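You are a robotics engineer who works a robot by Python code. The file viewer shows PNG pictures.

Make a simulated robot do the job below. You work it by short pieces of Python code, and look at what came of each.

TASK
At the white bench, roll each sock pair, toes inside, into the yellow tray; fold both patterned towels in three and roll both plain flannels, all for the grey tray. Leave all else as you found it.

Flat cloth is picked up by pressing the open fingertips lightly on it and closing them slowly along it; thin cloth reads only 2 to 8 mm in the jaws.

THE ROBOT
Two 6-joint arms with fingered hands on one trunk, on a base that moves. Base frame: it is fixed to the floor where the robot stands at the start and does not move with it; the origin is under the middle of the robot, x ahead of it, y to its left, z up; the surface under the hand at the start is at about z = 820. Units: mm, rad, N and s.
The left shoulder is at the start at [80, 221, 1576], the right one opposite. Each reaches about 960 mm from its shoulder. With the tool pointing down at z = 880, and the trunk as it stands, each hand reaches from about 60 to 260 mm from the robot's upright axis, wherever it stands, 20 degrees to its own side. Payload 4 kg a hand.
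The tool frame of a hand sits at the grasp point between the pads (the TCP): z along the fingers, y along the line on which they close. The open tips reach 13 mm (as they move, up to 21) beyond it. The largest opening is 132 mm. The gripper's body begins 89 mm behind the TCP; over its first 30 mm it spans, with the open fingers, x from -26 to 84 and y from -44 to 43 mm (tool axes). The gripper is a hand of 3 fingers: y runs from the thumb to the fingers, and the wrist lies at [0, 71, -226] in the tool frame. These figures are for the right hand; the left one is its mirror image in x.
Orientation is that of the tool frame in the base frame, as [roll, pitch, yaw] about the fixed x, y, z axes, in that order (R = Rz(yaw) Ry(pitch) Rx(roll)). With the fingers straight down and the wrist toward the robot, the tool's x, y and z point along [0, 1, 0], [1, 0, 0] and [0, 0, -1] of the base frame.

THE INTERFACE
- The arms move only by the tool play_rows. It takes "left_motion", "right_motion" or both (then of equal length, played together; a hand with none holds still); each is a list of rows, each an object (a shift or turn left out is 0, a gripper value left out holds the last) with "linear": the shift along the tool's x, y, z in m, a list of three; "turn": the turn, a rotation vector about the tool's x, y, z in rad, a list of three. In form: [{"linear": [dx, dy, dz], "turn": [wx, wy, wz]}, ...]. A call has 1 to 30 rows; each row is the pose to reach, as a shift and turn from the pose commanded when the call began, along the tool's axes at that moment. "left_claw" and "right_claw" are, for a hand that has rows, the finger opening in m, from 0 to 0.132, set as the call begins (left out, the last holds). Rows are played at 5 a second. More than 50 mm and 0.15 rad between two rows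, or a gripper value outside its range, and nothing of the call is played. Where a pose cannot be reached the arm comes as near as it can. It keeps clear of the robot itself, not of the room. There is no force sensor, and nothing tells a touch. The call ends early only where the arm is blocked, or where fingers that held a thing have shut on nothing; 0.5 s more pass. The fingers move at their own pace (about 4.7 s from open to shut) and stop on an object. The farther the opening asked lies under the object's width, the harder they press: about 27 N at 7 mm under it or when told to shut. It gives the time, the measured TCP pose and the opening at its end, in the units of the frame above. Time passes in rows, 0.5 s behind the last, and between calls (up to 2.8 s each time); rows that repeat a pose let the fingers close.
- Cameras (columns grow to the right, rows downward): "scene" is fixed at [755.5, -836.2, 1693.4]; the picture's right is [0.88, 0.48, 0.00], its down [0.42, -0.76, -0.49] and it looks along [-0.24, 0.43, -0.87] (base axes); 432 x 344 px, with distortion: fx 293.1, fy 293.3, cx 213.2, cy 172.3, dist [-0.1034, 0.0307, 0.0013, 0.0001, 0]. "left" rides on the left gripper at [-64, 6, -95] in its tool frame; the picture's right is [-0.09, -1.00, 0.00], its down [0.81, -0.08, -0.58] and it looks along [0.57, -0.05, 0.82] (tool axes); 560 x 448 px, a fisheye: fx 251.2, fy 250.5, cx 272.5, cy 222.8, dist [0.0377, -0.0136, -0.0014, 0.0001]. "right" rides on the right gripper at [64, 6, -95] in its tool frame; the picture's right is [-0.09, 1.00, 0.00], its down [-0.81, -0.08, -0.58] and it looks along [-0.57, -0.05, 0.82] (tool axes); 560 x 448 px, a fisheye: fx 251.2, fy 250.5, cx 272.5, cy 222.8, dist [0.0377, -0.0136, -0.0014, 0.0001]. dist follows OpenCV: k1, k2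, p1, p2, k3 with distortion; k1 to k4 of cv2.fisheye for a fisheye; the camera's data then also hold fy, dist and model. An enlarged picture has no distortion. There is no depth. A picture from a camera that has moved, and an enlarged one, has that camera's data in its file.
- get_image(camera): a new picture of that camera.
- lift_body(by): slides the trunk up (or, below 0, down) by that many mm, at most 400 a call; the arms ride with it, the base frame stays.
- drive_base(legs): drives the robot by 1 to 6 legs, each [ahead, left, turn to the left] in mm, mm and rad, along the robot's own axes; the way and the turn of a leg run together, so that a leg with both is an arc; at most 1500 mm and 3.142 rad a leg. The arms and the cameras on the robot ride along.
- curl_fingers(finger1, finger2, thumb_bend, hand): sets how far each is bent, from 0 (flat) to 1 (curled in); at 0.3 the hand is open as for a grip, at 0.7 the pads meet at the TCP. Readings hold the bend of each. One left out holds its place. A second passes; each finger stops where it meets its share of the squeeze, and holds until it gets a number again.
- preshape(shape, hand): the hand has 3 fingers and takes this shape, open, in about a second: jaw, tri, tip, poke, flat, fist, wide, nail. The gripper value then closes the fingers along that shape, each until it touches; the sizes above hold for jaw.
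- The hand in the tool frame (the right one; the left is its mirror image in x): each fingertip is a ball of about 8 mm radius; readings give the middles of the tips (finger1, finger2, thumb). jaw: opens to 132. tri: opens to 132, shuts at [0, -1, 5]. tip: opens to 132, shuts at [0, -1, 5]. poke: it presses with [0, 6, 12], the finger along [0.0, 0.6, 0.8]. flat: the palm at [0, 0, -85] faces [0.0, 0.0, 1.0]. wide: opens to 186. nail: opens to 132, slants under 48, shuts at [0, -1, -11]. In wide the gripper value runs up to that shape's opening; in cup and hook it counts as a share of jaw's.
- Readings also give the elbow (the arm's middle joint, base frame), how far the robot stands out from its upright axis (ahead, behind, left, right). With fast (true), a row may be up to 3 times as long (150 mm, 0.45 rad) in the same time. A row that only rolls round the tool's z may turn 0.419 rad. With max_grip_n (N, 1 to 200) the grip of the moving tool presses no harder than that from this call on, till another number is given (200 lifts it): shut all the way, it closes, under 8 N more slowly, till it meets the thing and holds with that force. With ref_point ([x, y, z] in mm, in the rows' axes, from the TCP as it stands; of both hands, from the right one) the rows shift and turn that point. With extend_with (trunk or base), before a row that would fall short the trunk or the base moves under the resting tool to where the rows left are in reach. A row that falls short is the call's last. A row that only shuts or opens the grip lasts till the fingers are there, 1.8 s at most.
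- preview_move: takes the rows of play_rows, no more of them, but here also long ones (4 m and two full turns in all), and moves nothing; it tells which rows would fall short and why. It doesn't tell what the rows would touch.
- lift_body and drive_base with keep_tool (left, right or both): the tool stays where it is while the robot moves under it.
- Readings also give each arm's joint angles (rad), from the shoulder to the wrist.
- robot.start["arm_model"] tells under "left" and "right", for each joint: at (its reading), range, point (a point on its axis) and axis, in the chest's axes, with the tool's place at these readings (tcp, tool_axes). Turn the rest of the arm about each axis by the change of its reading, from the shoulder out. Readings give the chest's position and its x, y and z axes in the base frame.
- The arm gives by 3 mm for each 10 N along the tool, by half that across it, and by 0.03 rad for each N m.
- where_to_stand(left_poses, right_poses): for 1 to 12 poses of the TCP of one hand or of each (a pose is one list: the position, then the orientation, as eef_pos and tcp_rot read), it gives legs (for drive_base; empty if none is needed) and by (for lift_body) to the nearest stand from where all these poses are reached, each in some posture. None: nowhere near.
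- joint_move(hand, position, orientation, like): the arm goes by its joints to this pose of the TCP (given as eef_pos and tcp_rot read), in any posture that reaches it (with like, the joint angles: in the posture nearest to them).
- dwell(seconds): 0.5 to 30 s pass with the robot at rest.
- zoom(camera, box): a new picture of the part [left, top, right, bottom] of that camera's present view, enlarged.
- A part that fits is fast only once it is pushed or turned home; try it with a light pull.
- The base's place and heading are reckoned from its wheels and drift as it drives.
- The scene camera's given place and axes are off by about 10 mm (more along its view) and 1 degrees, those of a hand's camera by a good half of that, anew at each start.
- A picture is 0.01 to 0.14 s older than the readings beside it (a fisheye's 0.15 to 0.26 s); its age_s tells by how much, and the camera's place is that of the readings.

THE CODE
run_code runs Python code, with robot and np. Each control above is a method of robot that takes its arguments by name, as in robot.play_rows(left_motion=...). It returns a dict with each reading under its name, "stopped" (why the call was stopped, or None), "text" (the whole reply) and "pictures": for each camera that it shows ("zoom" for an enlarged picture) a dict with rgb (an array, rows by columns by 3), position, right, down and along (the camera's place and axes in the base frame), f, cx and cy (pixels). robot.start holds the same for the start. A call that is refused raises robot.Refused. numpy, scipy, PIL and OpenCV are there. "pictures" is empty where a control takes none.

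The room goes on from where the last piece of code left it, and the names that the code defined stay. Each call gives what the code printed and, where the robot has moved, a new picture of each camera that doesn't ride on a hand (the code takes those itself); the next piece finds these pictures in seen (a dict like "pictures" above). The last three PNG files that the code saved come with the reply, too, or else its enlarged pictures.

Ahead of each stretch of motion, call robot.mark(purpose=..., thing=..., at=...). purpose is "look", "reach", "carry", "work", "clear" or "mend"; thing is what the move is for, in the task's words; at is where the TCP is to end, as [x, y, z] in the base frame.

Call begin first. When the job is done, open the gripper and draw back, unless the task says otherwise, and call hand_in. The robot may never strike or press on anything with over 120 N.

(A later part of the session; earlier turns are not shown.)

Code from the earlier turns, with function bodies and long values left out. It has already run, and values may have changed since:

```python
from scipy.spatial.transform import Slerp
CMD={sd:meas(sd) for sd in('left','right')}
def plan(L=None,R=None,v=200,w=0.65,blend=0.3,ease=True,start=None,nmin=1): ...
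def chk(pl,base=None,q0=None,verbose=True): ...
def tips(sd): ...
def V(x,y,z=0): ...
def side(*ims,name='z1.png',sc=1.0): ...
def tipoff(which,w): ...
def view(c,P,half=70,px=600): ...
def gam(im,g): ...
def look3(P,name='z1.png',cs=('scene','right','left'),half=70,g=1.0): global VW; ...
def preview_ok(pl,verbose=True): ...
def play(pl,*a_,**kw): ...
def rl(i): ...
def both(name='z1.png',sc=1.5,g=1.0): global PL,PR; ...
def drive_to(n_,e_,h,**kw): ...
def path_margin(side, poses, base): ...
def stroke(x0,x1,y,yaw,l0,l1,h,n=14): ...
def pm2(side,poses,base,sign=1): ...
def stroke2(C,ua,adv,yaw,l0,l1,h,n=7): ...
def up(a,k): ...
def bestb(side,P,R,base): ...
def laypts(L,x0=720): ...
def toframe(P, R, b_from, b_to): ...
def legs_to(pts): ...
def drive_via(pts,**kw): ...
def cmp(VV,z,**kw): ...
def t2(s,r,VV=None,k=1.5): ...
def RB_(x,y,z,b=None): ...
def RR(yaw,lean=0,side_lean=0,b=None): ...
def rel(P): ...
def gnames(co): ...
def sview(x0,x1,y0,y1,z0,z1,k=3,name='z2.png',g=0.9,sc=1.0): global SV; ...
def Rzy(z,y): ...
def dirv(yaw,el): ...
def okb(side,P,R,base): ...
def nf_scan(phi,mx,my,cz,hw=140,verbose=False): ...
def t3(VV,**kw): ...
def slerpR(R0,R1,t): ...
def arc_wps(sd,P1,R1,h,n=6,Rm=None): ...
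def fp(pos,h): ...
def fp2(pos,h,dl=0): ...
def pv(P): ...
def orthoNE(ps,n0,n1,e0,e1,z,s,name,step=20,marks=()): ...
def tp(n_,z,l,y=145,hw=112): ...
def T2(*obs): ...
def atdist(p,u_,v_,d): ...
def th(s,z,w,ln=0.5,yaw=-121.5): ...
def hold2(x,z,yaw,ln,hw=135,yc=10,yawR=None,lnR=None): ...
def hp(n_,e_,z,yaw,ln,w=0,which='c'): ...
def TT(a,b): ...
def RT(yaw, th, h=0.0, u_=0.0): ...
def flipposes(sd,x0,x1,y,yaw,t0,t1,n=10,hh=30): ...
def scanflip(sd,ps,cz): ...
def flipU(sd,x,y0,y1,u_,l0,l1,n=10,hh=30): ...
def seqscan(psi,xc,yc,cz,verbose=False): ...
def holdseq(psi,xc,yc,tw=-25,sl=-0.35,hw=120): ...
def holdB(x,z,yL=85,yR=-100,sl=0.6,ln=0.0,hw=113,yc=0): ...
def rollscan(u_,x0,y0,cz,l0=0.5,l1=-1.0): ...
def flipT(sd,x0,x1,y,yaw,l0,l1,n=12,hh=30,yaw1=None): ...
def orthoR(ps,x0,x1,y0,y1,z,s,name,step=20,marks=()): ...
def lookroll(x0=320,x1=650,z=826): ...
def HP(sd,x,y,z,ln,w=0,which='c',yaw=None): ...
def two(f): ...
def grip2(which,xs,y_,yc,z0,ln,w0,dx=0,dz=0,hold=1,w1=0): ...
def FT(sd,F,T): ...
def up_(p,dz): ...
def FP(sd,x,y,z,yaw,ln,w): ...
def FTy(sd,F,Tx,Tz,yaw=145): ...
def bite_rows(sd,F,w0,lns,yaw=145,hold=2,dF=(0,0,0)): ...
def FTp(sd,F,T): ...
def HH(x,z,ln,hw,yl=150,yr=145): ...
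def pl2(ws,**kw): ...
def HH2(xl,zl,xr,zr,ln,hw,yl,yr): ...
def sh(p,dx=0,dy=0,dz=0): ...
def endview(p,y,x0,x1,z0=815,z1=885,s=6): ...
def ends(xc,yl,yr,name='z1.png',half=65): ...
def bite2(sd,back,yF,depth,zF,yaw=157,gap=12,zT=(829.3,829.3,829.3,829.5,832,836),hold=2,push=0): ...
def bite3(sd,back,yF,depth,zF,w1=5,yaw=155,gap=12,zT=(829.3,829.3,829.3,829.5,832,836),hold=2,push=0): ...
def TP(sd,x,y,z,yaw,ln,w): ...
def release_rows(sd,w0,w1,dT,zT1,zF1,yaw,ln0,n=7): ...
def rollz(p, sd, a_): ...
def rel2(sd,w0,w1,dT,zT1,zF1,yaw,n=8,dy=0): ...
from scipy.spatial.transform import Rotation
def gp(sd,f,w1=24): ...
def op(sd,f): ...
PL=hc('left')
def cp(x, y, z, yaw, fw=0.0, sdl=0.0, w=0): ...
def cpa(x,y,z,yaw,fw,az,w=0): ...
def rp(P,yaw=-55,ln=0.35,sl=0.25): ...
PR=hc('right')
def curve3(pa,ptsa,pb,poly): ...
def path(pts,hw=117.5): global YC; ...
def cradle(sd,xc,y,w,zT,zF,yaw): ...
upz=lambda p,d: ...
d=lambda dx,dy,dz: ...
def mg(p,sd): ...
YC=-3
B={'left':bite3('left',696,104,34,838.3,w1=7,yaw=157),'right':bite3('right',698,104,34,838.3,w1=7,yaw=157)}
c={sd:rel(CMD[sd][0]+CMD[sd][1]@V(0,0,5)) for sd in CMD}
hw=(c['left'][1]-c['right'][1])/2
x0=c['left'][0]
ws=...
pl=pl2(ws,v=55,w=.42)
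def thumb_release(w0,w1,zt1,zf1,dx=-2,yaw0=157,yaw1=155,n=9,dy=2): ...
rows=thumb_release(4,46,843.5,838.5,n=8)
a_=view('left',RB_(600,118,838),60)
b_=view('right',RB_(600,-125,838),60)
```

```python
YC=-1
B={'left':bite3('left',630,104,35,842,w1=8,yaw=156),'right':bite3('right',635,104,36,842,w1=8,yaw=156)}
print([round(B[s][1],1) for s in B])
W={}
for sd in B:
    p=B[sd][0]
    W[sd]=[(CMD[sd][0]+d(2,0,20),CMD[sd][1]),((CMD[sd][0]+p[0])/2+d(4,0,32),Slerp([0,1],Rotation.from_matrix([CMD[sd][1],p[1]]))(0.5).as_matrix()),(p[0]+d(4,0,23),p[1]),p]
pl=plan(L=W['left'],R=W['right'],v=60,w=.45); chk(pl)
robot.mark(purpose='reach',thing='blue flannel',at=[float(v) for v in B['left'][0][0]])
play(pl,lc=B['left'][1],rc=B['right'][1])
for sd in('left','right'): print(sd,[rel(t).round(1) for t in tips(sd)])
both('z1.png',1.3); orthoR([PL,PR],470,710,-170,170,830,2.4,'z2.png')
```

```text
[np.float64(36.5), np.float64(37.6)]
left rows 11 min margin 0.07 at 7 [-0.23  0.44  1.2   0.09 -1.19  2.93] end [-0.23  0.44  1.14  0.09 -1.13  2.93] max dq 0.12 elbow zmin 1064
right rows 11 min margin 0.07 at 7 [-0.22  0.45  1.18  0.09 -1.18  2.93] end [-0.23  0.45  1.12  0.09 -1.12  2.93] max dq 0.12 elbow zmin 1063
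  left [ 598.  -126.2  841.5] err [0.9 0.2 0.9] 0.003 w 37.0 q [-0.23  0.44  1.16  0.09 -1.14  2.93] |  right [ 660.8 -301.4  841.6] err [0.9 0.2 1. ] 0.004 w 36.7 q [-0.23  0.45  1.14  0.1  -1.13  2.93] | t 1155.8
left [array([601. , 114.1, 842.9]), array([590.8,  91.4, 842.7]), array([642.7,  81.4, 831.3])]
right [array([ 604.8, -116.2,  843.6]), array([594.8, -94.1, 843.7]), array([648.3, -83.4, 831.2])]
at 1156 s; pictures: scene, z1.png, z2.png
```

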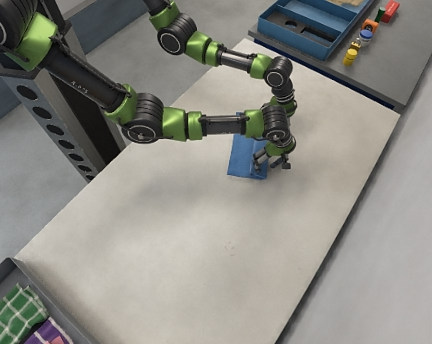

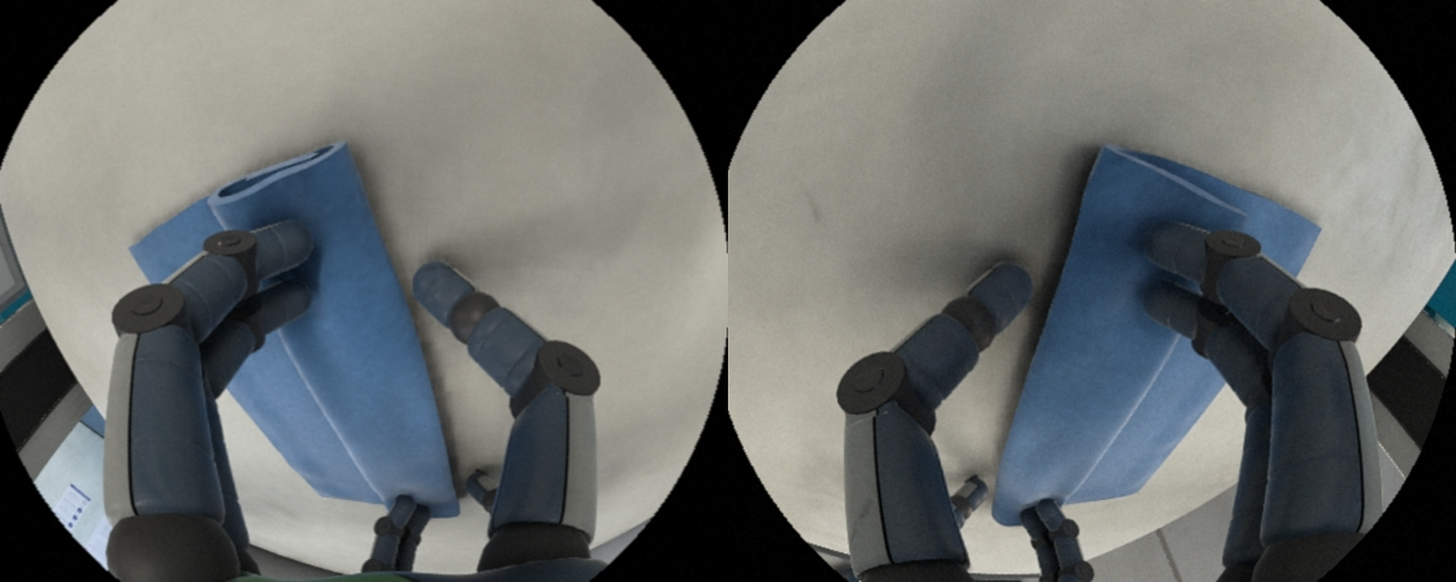

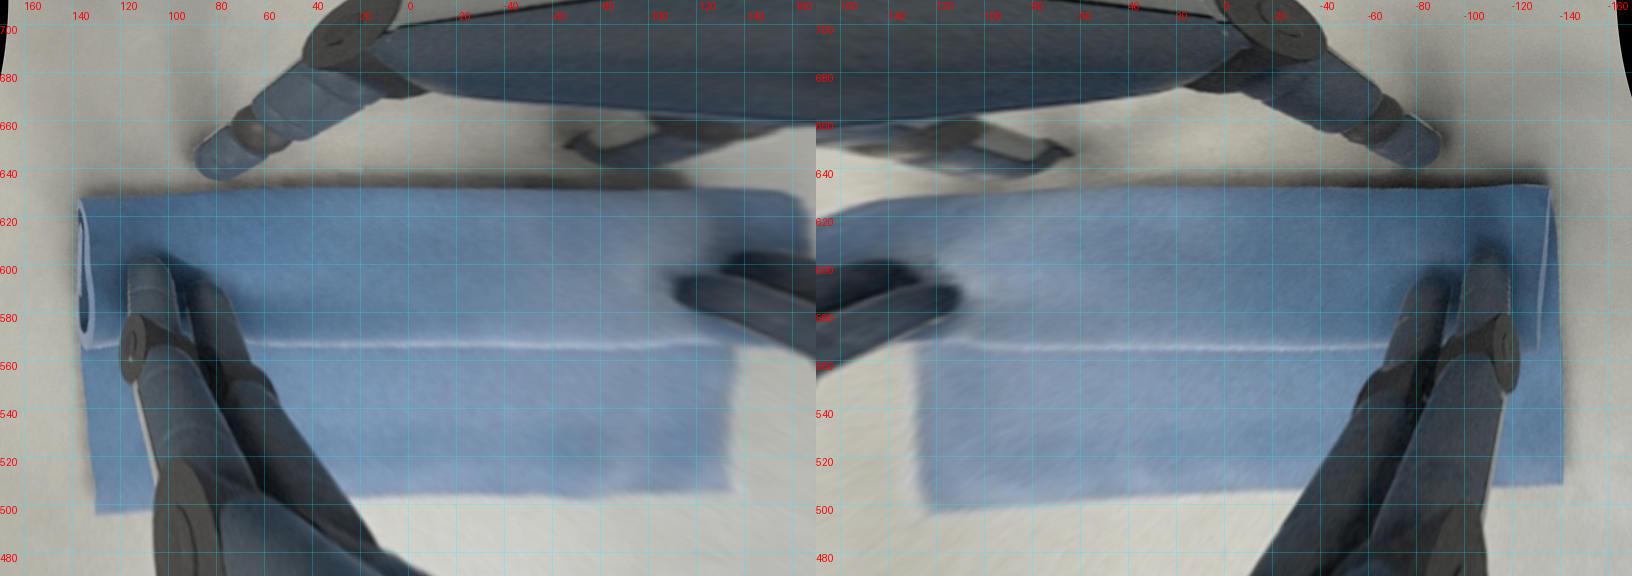

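```python
rows={sd:B[sd][2] for sd in B}; chk(rows)
play(rows,lc=8,rc=8)
c={sd:rel(CMD[sd][0]+CMD[sd][1]@V(0,0,5)) for sd in CMD}; print(c)
both('z3.png',1.3); look3(RB_(605,-3,838),'z1.png',half=90,g=0.7)
hw=(c['left'][1]-c['right'][1])/2; xl=c['left'][0]; xr=c['right'][0]
ws=[HH2(xl+dx,z,xr+dx*k,z,ln,hw,yw_,yw_) for dx,z,ln,yw_,k in[(-3,855,.12,156,1),(-24,867,.46,155,1),(-50,863,.7,154,1),(-71,854,.74,154,1),(-79,847,.64,154,1)]]
pl=pl2(ws,v=55,w=.42); chk(pl); print(preview_ok(pl))
```

```text
left rows 8 min margin 0.06 at 3 [-0.23  0.49  1.06  0.07 -1.21  2.94] end [-0.22  0.4   1.21  0.09 -1.17  2.93] max dq 0.11 elbow zmin 1103
right rows 8 min margin 0.06 at 3 [-0.23  0.5   1.04  0.07 -1.2   2.94] end [-0.22  0.41  1.2   0.09 -1.17  2.93] max dq 0.11 elbow zmin 1105
  left [ 583.8 -125.7  844.8] err [ 0.4 -0.7  0.9] 0.005 w 9.4 q [-0.22  0.4   1.23  0.09 -1.18  2.93] |  right [ 649.8 -310.   845.6] err [0.5 1.3 1.7] 0.005 w 6.0 q [-0.23  0.41  1.21  0.09 -1.17  2.93] | t 1158.0
{'left': array([605.62872347,  98.26778742, 839.06122449]), 'right': array([ 609.62872347, -100.26778742,  839.06122449])}
left rows 17 min margin 0.07 at 0 [-0.22  0.39  1.23  0.1  -1.16  2.93] end [-0.13 -0.28  1.74  1.15 -0.34  1.93] max dq 0.30 elbow zmin 1057
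right rows 17 min margin 0.08 at 0 [-0.22  0.4   1.21  0.1  -1.16  2.92] end [-0.13 -0.27  1.74  1.15 -0.35  1.94] max dq 0.29 elbow zmin 1057
True
at 1158 s; pictures: scene, z3.png, z1.png
```

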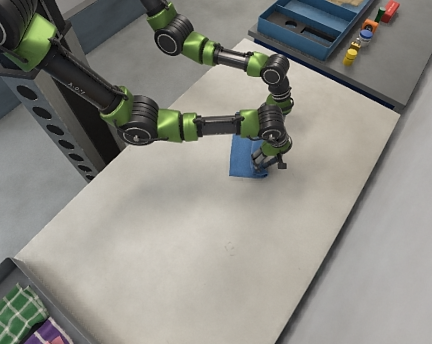

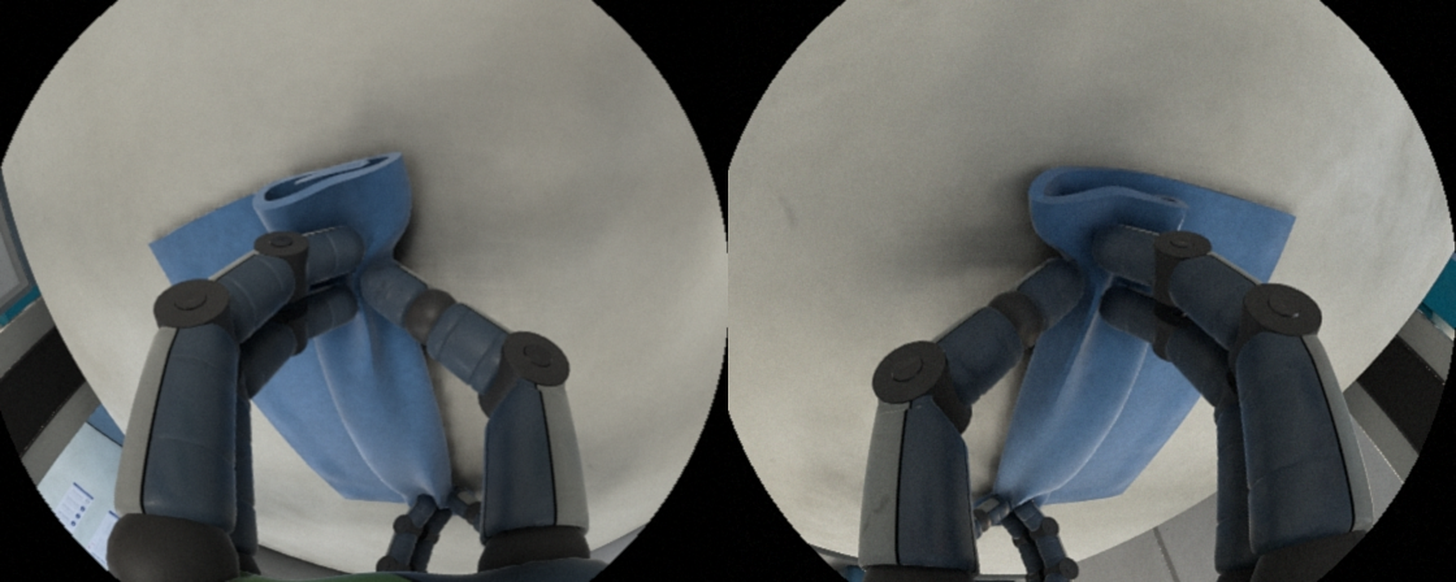

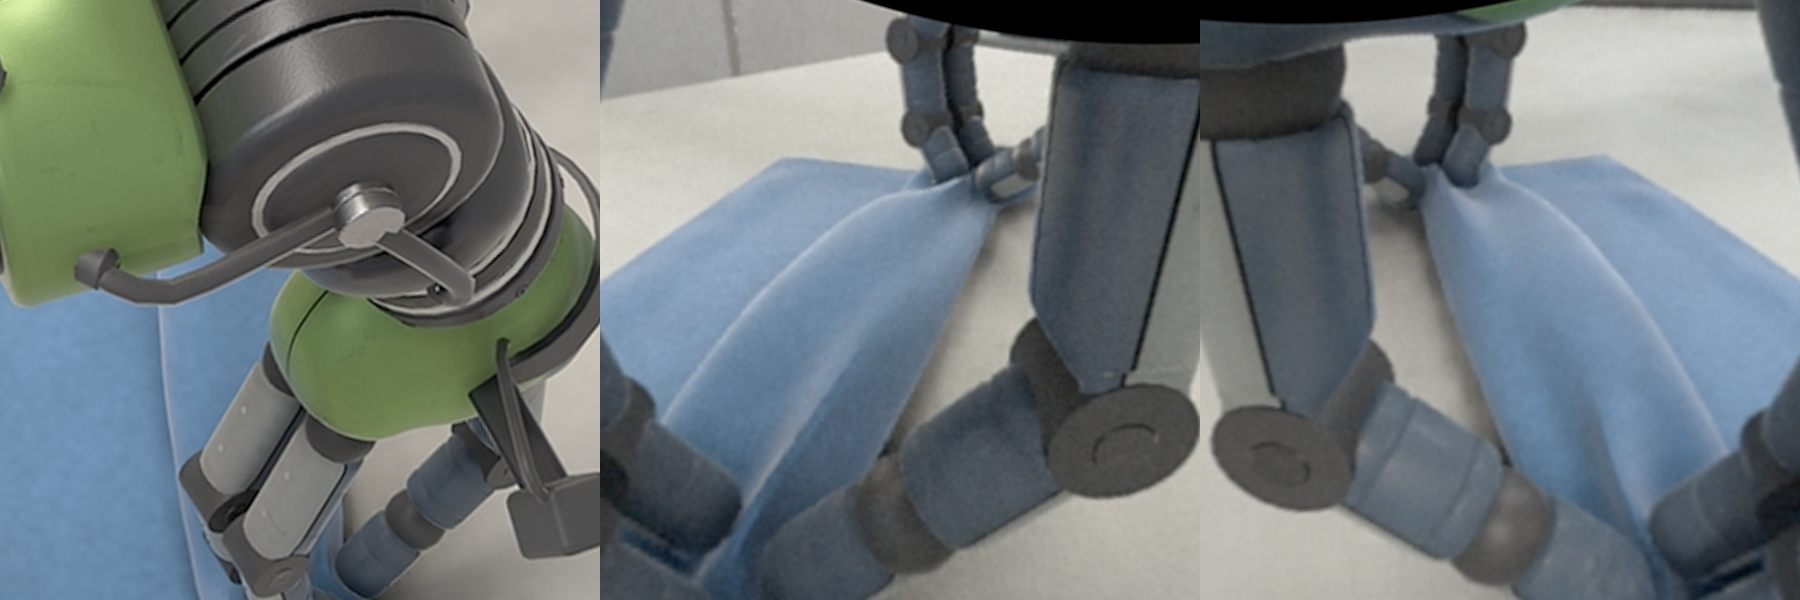

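```python
look3(RB_(606,100,836),'z1.png',half=40,g=0.7); look3(RB_(610,-102,836),'z2.png',half=40,g=0.7)
for sd in('left','right'): print(sd,[rel(t).round(1) for t in tips(sd)])
```

```text
left [array([603.4, 111.3, 843. ]), array([594.6,  89.5, 844.2]), array([615. ,  92.4, 842. ])]
right [array([ 606. , -114.1,  842.9]), array([595.8, -93.3, 845. ]), array([620.3, -95. , 839.2])]
at 1158 s; pictures: z1.png, z2.png
```

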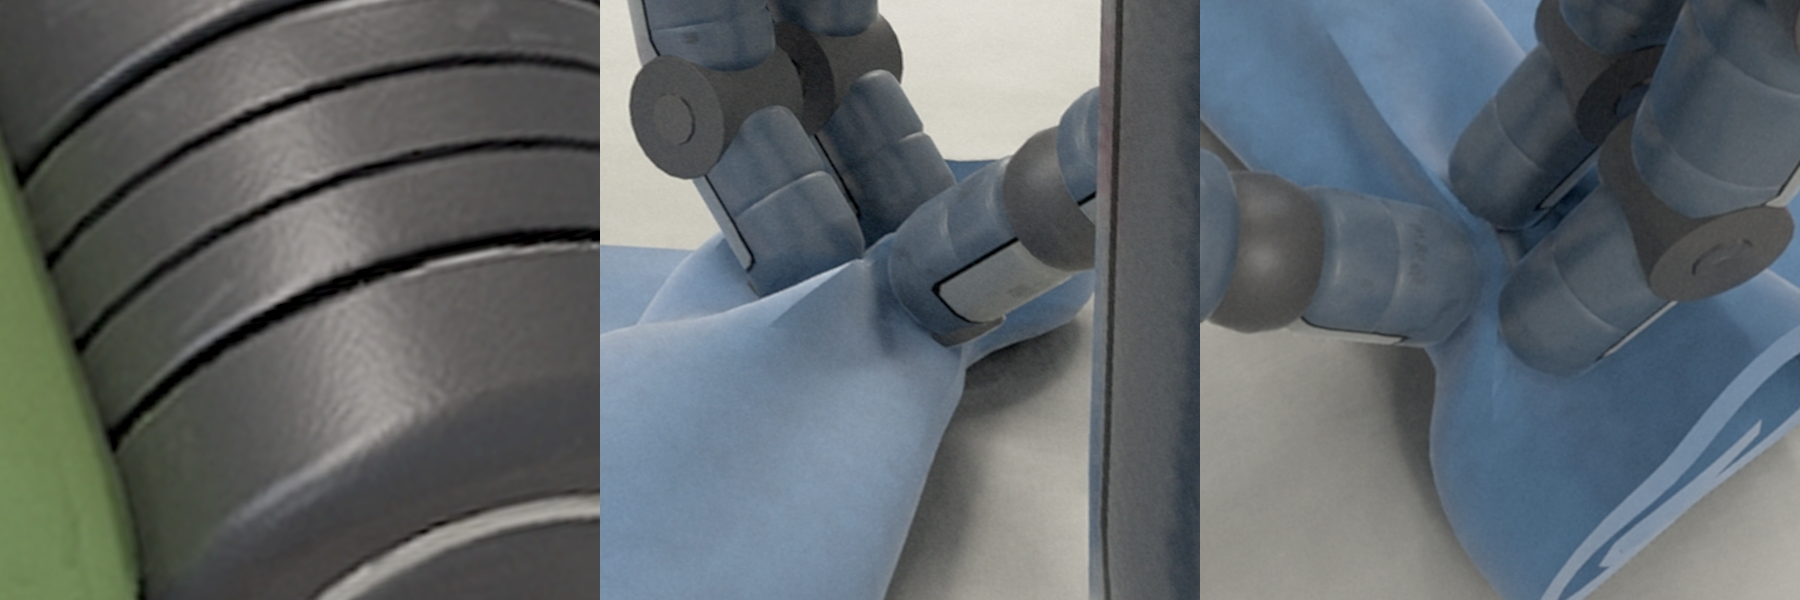

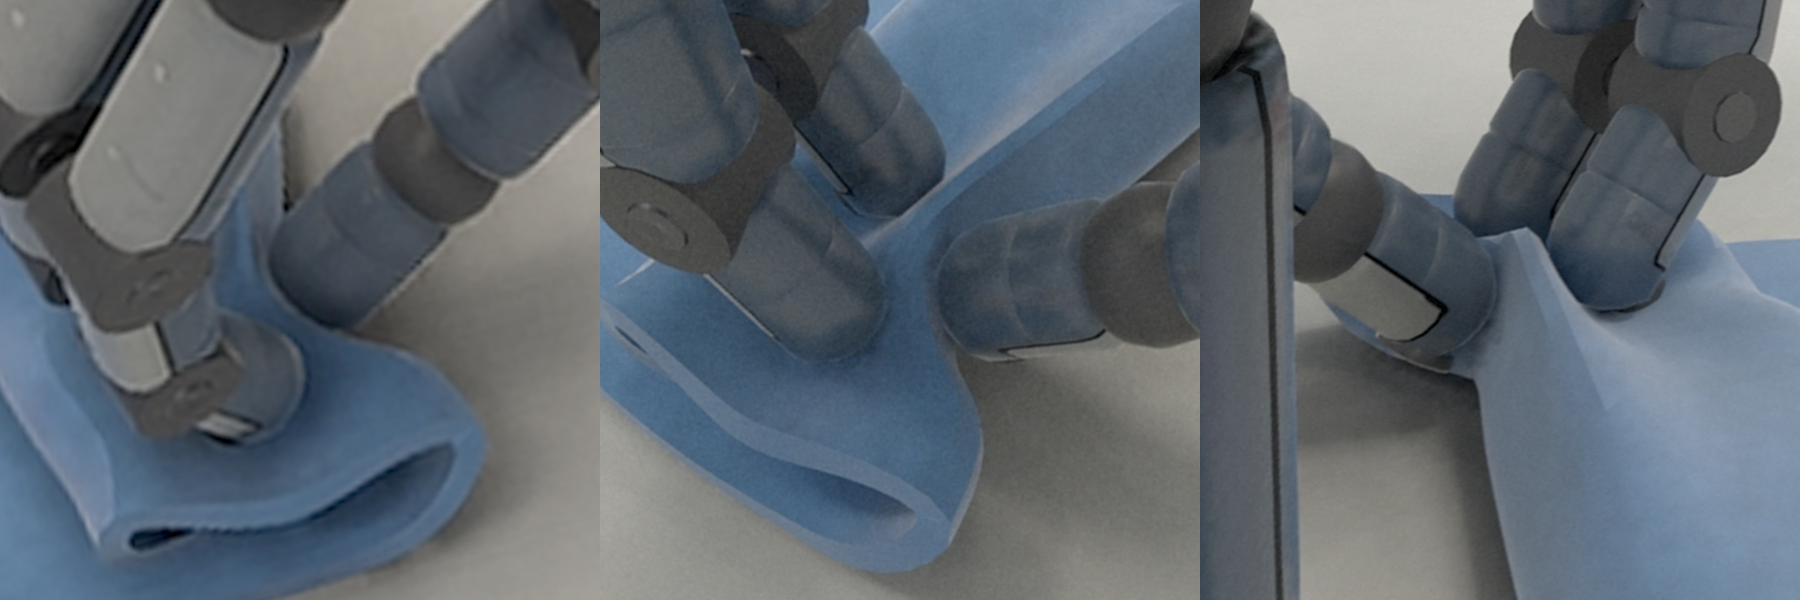

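```python
robot.mark(purpose='work',thing='blue flannel',at=[float(v) for v in ws[-1][0][0]])
pl=pl2([HH2(xl-3,851,xr-3,851,.02,hw,156,156),HH2(xl-13,862,xr-13,862,.26,hw,156,156)],v=45,w=.42); chk(pl); play(pl)
both('z3.png',1.3); look3(RB_(595,-3,842),'z1.png',half=90,g=0.7)
a_=view('left',RB_(595,118,842),55); b_=view('right',RB_(595,-122,842),55); c_=view('scene',RB_(595,-125,842),55); side(gam(c_['rgb'],.7),gam(b_['rgb'],.7),gam(a_['rgb'],.7),name='z2.png')
```

```text
left rows 9 min margin 0.07 at 0 [-0.22  0.39  1.23  0.1  -1.16  2.93] end [-0.18  0.04  1.65  0.29 -0.78  2.79] max dq 0.08 elbow zmin 1061
right rows 9 min margin 0.08 at 0 [-0.22  0.4   1.21  0.1  -1.16  2.92] end [-0.17  0.06  1.64  0.29 -0.77  2.79] max dq 0.08 elbow zmin 1061
  left [ 569.  -128.4  866.9] err [0.4 0.5 0.1] 0.003 w 7.4 q [-0.17  0.04  1.66  0.29 -0.78  2.78] |  right [ 635.4 -316.9  866.7] err [ 0.3  0.2 -0.1] 0.005 w 5.8 q [-0.18  0.06  1.64  0.29 -0.78  2.79] | t 1160.6
at 1161 s; pictures: scene, z3.png, z1.png, z2.png
```

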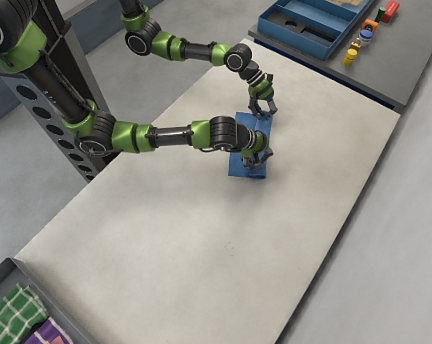

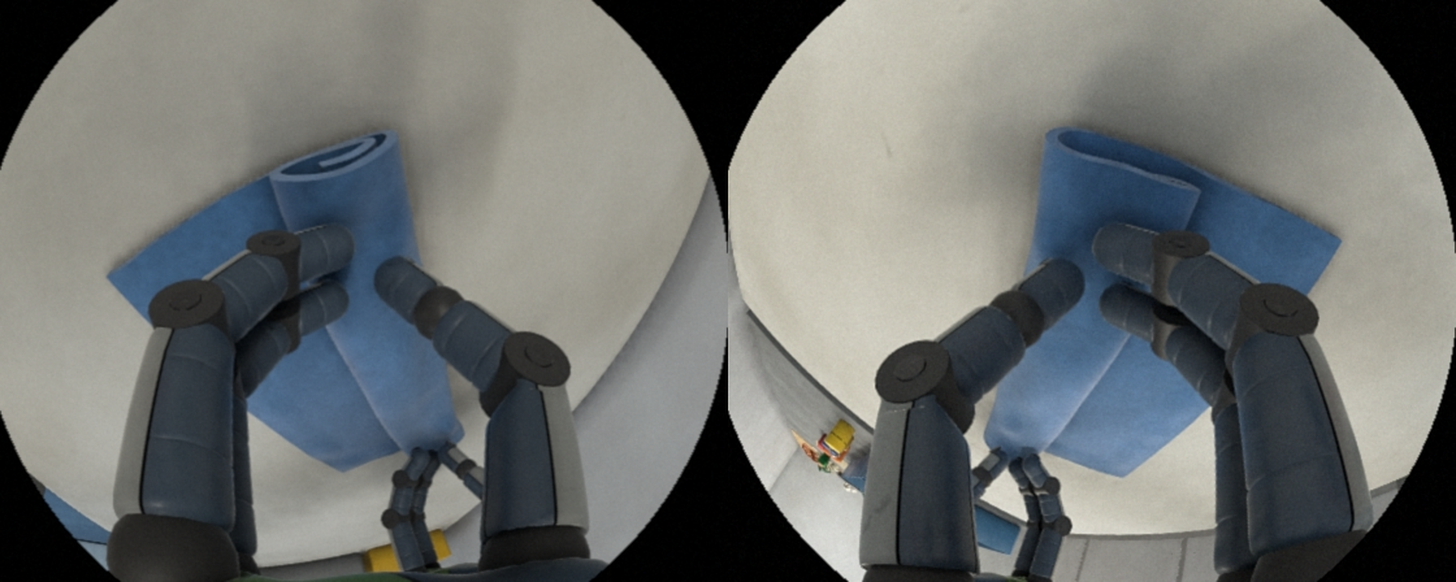

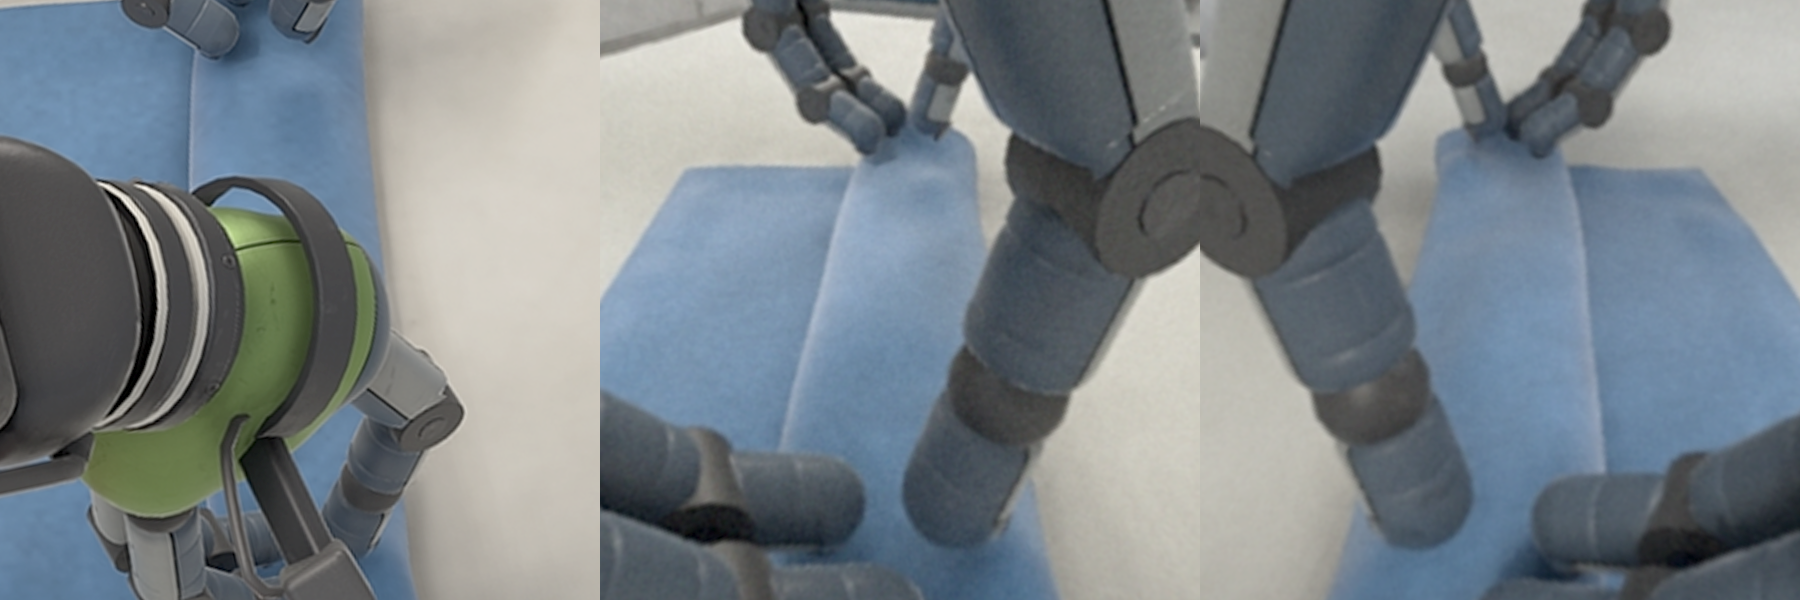

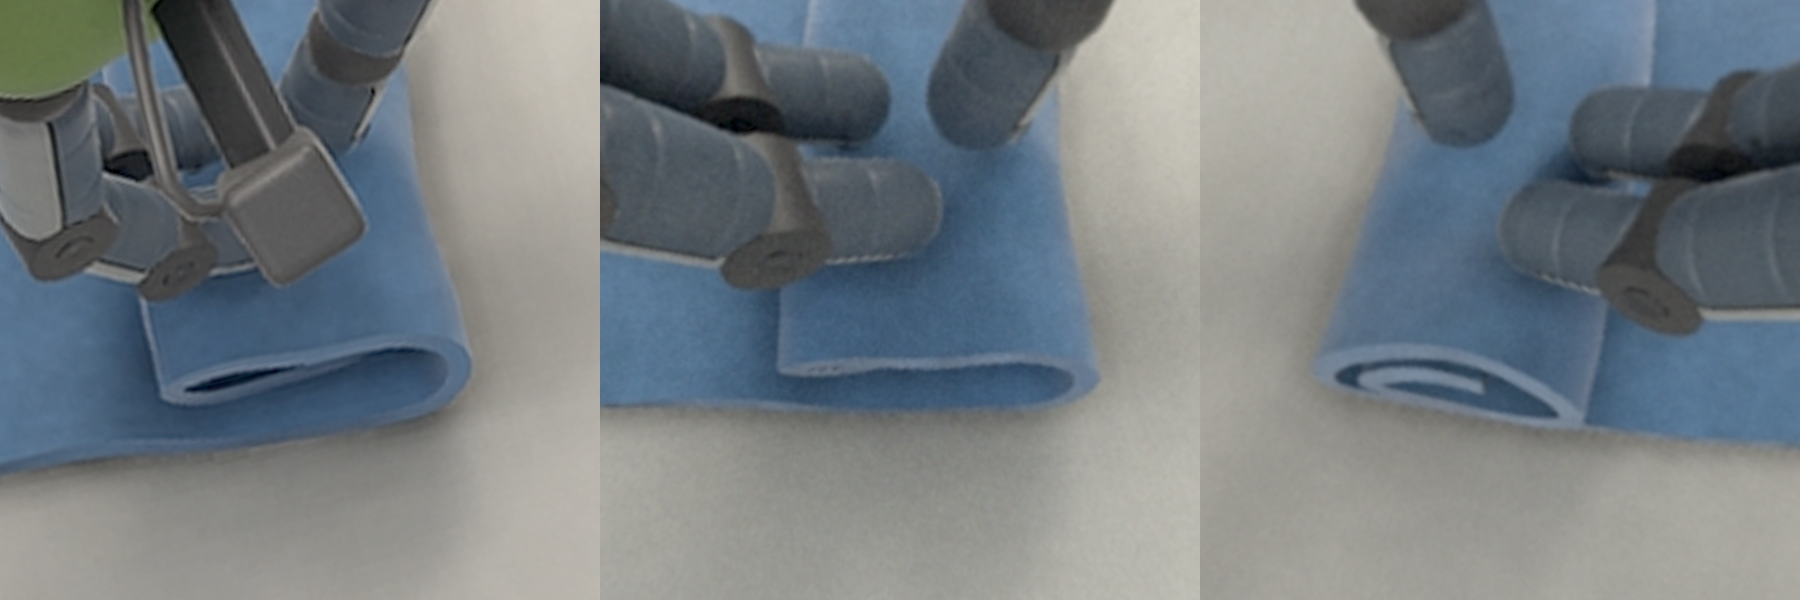

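```python
orthoR([PL,PR],470,710,-170,170,830,2.4,'z2.png')
```

```text
at 1161 s; pictures: z2.png
```

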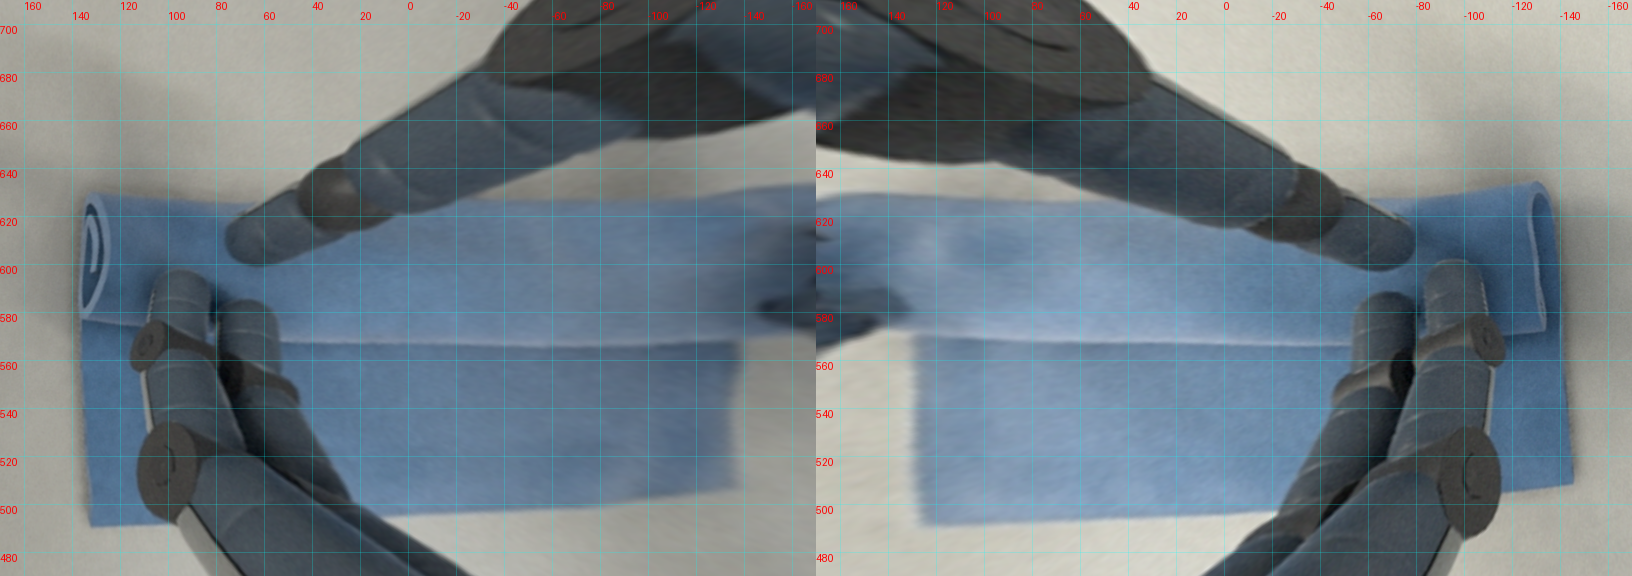

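```python
zTp=(829.3,829.3,829.3,829.3,831,835)
B={'left':bite3('left',626,99,43,840.3,w1=5,yaw=156,zT=zTp),'right':bite3('right',627,99,44,840.3,w1=5,yaw=156,zT=zTp)}
print([round(B[s][1],1) for s in B])
pl=plan(L=[(B['left'][0][0]+d(1,0,28),B['left'][0][1])],R=[(B['right'][0][0]+d(1,0,28),B['right'][0][1])],v=60,w=.45,nmin=7)
p2=plan(L=[B['left'][0]],R=[B['right'][0]],v=60,start={sd:pl[sd][-1] for sd in pl})
pl={sd:pl[sd]+p2[sd] for sd in pl}; chk(pl)
robot.mark(purpose='mend',thing='blue flannel',at=[float(v) for v in B['left'][0][0]])
play(pl,lc=B['left'][1],rc=B['right'][1])
for sd in('left','right'): print(sd,[rel(t).round(1) for t in tips(sd)])
both('z1.png',1.3); orthoR([PL,PR],470,710,-170,170,830,2.4,'z2.png')
a_=view('right',RB_(605,95,836),45); b_=view('left',RB_(605,-97,836),45); side(gam(a_['rgb'],.7),gam(b_['rgb'],.7),name='z3.png')
```

```text
[np.float64(44.7), np.float64(45.8)]
left rows 13 min margin 0.05 at 7 [-0.24  0.38  1.31  0.1  -1.18  2.95] end [-0.24  0.38  1.23  0.1  -1.1   2.94] max dq 0.08 elbow zmin 1061
right rows 13 min margin 0.06 at 7 [-0.24  0.38  1.31  0.1  -1.18  2.95] end [-0.24  0.38  1.23  0.1  -1.1   2.94] max dq 0.08 elbow zmin 1062
  left [ 592.3 -134.8  841. ] err [0.9 0.5 1.2] 0.003 w 44.4 q [-0.24  0.37  1.25  0.1  -1.11  2.93] |  right [ 647.2 -298.7  842.3] err [1.  0.5 2.5] 0.005 w 45.1 q [-0.24  0.37  1.25  0.1  -1.11  2.94] | t 1163.5
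left [array([589.2, 108.7, 841.9]), array([579.5,  86.9, 841.5]), array([639.3,  73.6, 831.1])]
right [array([ 589.3, -110.7,  842.3]), array([579.2, -89.2, 843.5]), array([640.3, -74.5, 832.6])]
at 1164 s; pictures: scene, z1.png, z2.png, z3.png
```

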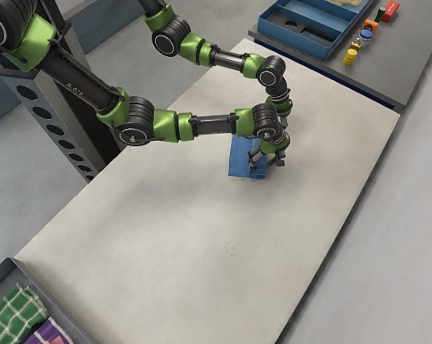

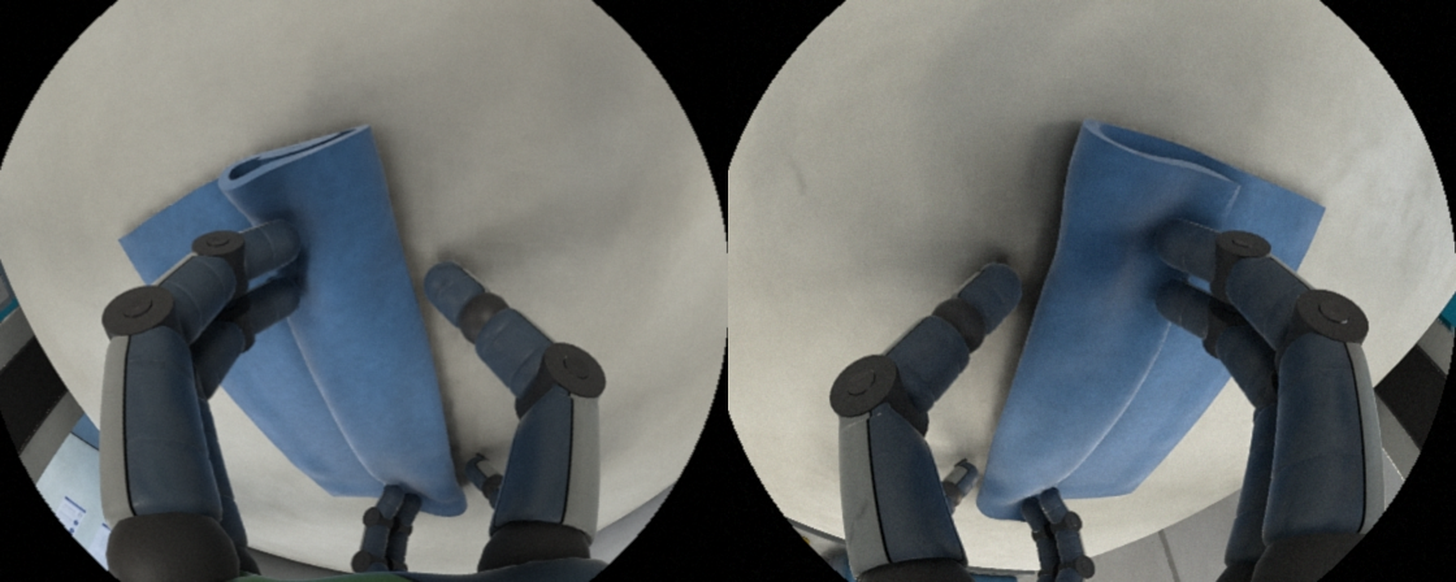

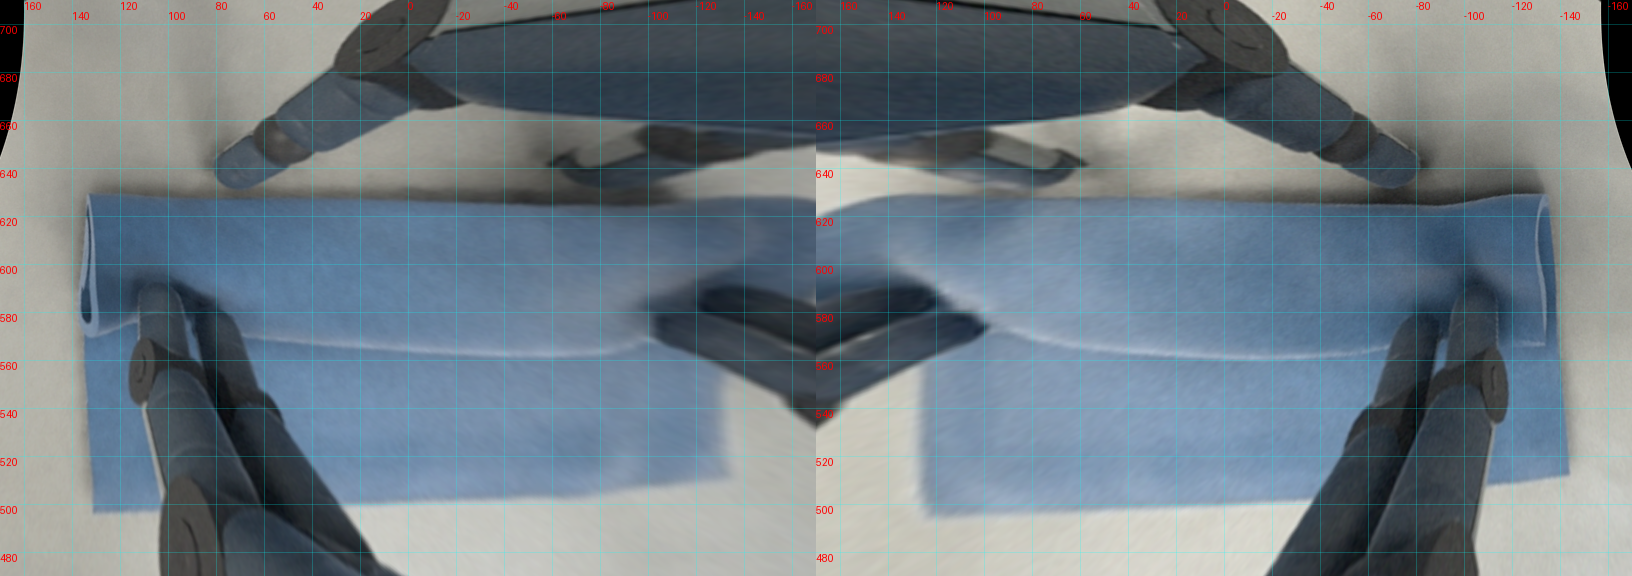

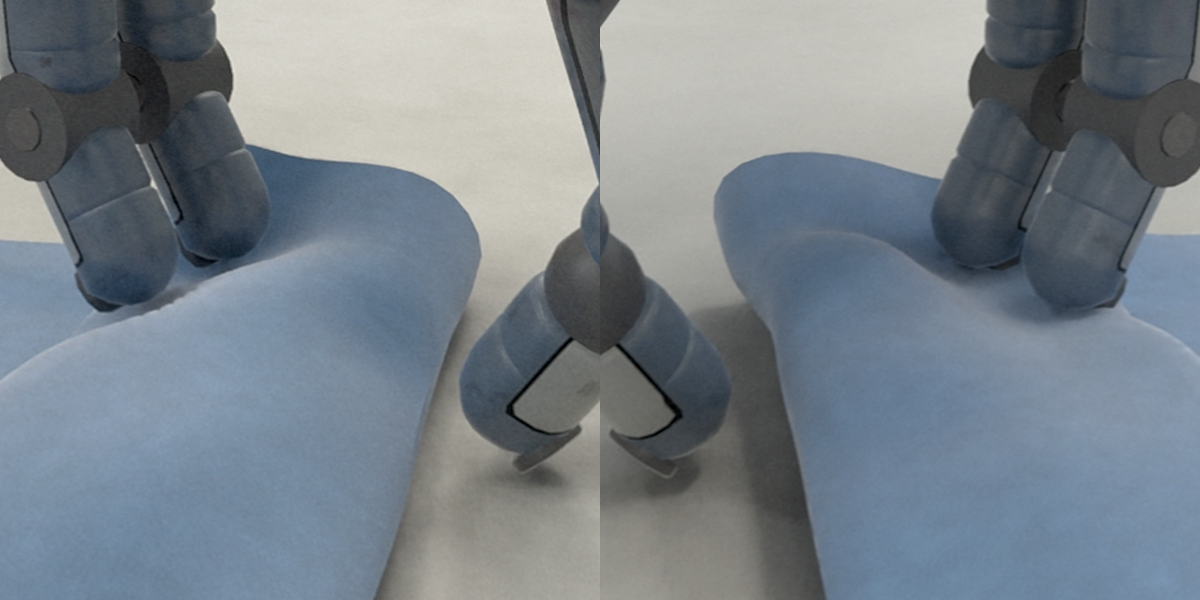

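```python
B={'left':bite3('left',626,99,43,839.3,w1=5,yaw=156,zT=(829.3,829.2,829.2,829.2,830.5,834)),'right':bite3('right',627,99,44,840.5,w1=5,yaw=156,zT=(828.5,828.3,828.3,828.5,830,834))}
rows={sd:B[sd][2] for sd in B}; m=max(len(r_) for r_ in rows.values())
for sd in rows: rows[sd]=rows[sd]+[rows[sd][-1]]*(m-len(rows[sd]))
chk(rows)
play(rows,lc=5,rc=5)
for sd in('left','right'): print(sd,[rel(t).round(1) for t in tips(sd)])
both('z3.png',1.3); look3(RB_(596,97,838),'z1.png',half=45,g=0.7); look3(RB_(596,-99,838),'z2.png',half=45,g=0.7)
```

```text
left rows 10 min margin 0.05 at 5 [-0.24  0.42  1.18  0.07 -1.2   2.95] end [-0.24  0.37  1.26  0.08 -1.18  2.95] max dq 0.06 elbow zmin 1098
right rows 10 min margin 0.04 at 5 [-0.25  0.46  1.11  0.06 -1.23  2.96] end [-0.24  0.41  1.2   0.07 -1.22  2.95] max dq 0.06 elbow zmin 1102
  left [ 573.3 -135.5  843. ] err [ 1.2 -2.1  1.4] 0.006 w 10.8 q [-0.24  0.36  1.27  0.09 -1.19  2.94] |  right [ 631.5 -309.7  843.2] err [-0.1  2.8  1.1] 0.005 w 13.2 q [-0.25  0.41  1.21  0.07 -1.23  2.97] | t 1166.1
left [array([588.6, 107.3, 841.8]), array([577.5,  85. , 842.3]), array([602. ,  86.9, 838.9])]
right [array([ 589.3, -108.1,  844.4]), array([579.2, -85.8, 843. ]), array([602.1, -89.6, 839.4])]
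at 1166 s; pictures: scene, z3.png, z1.png, z2.png
```

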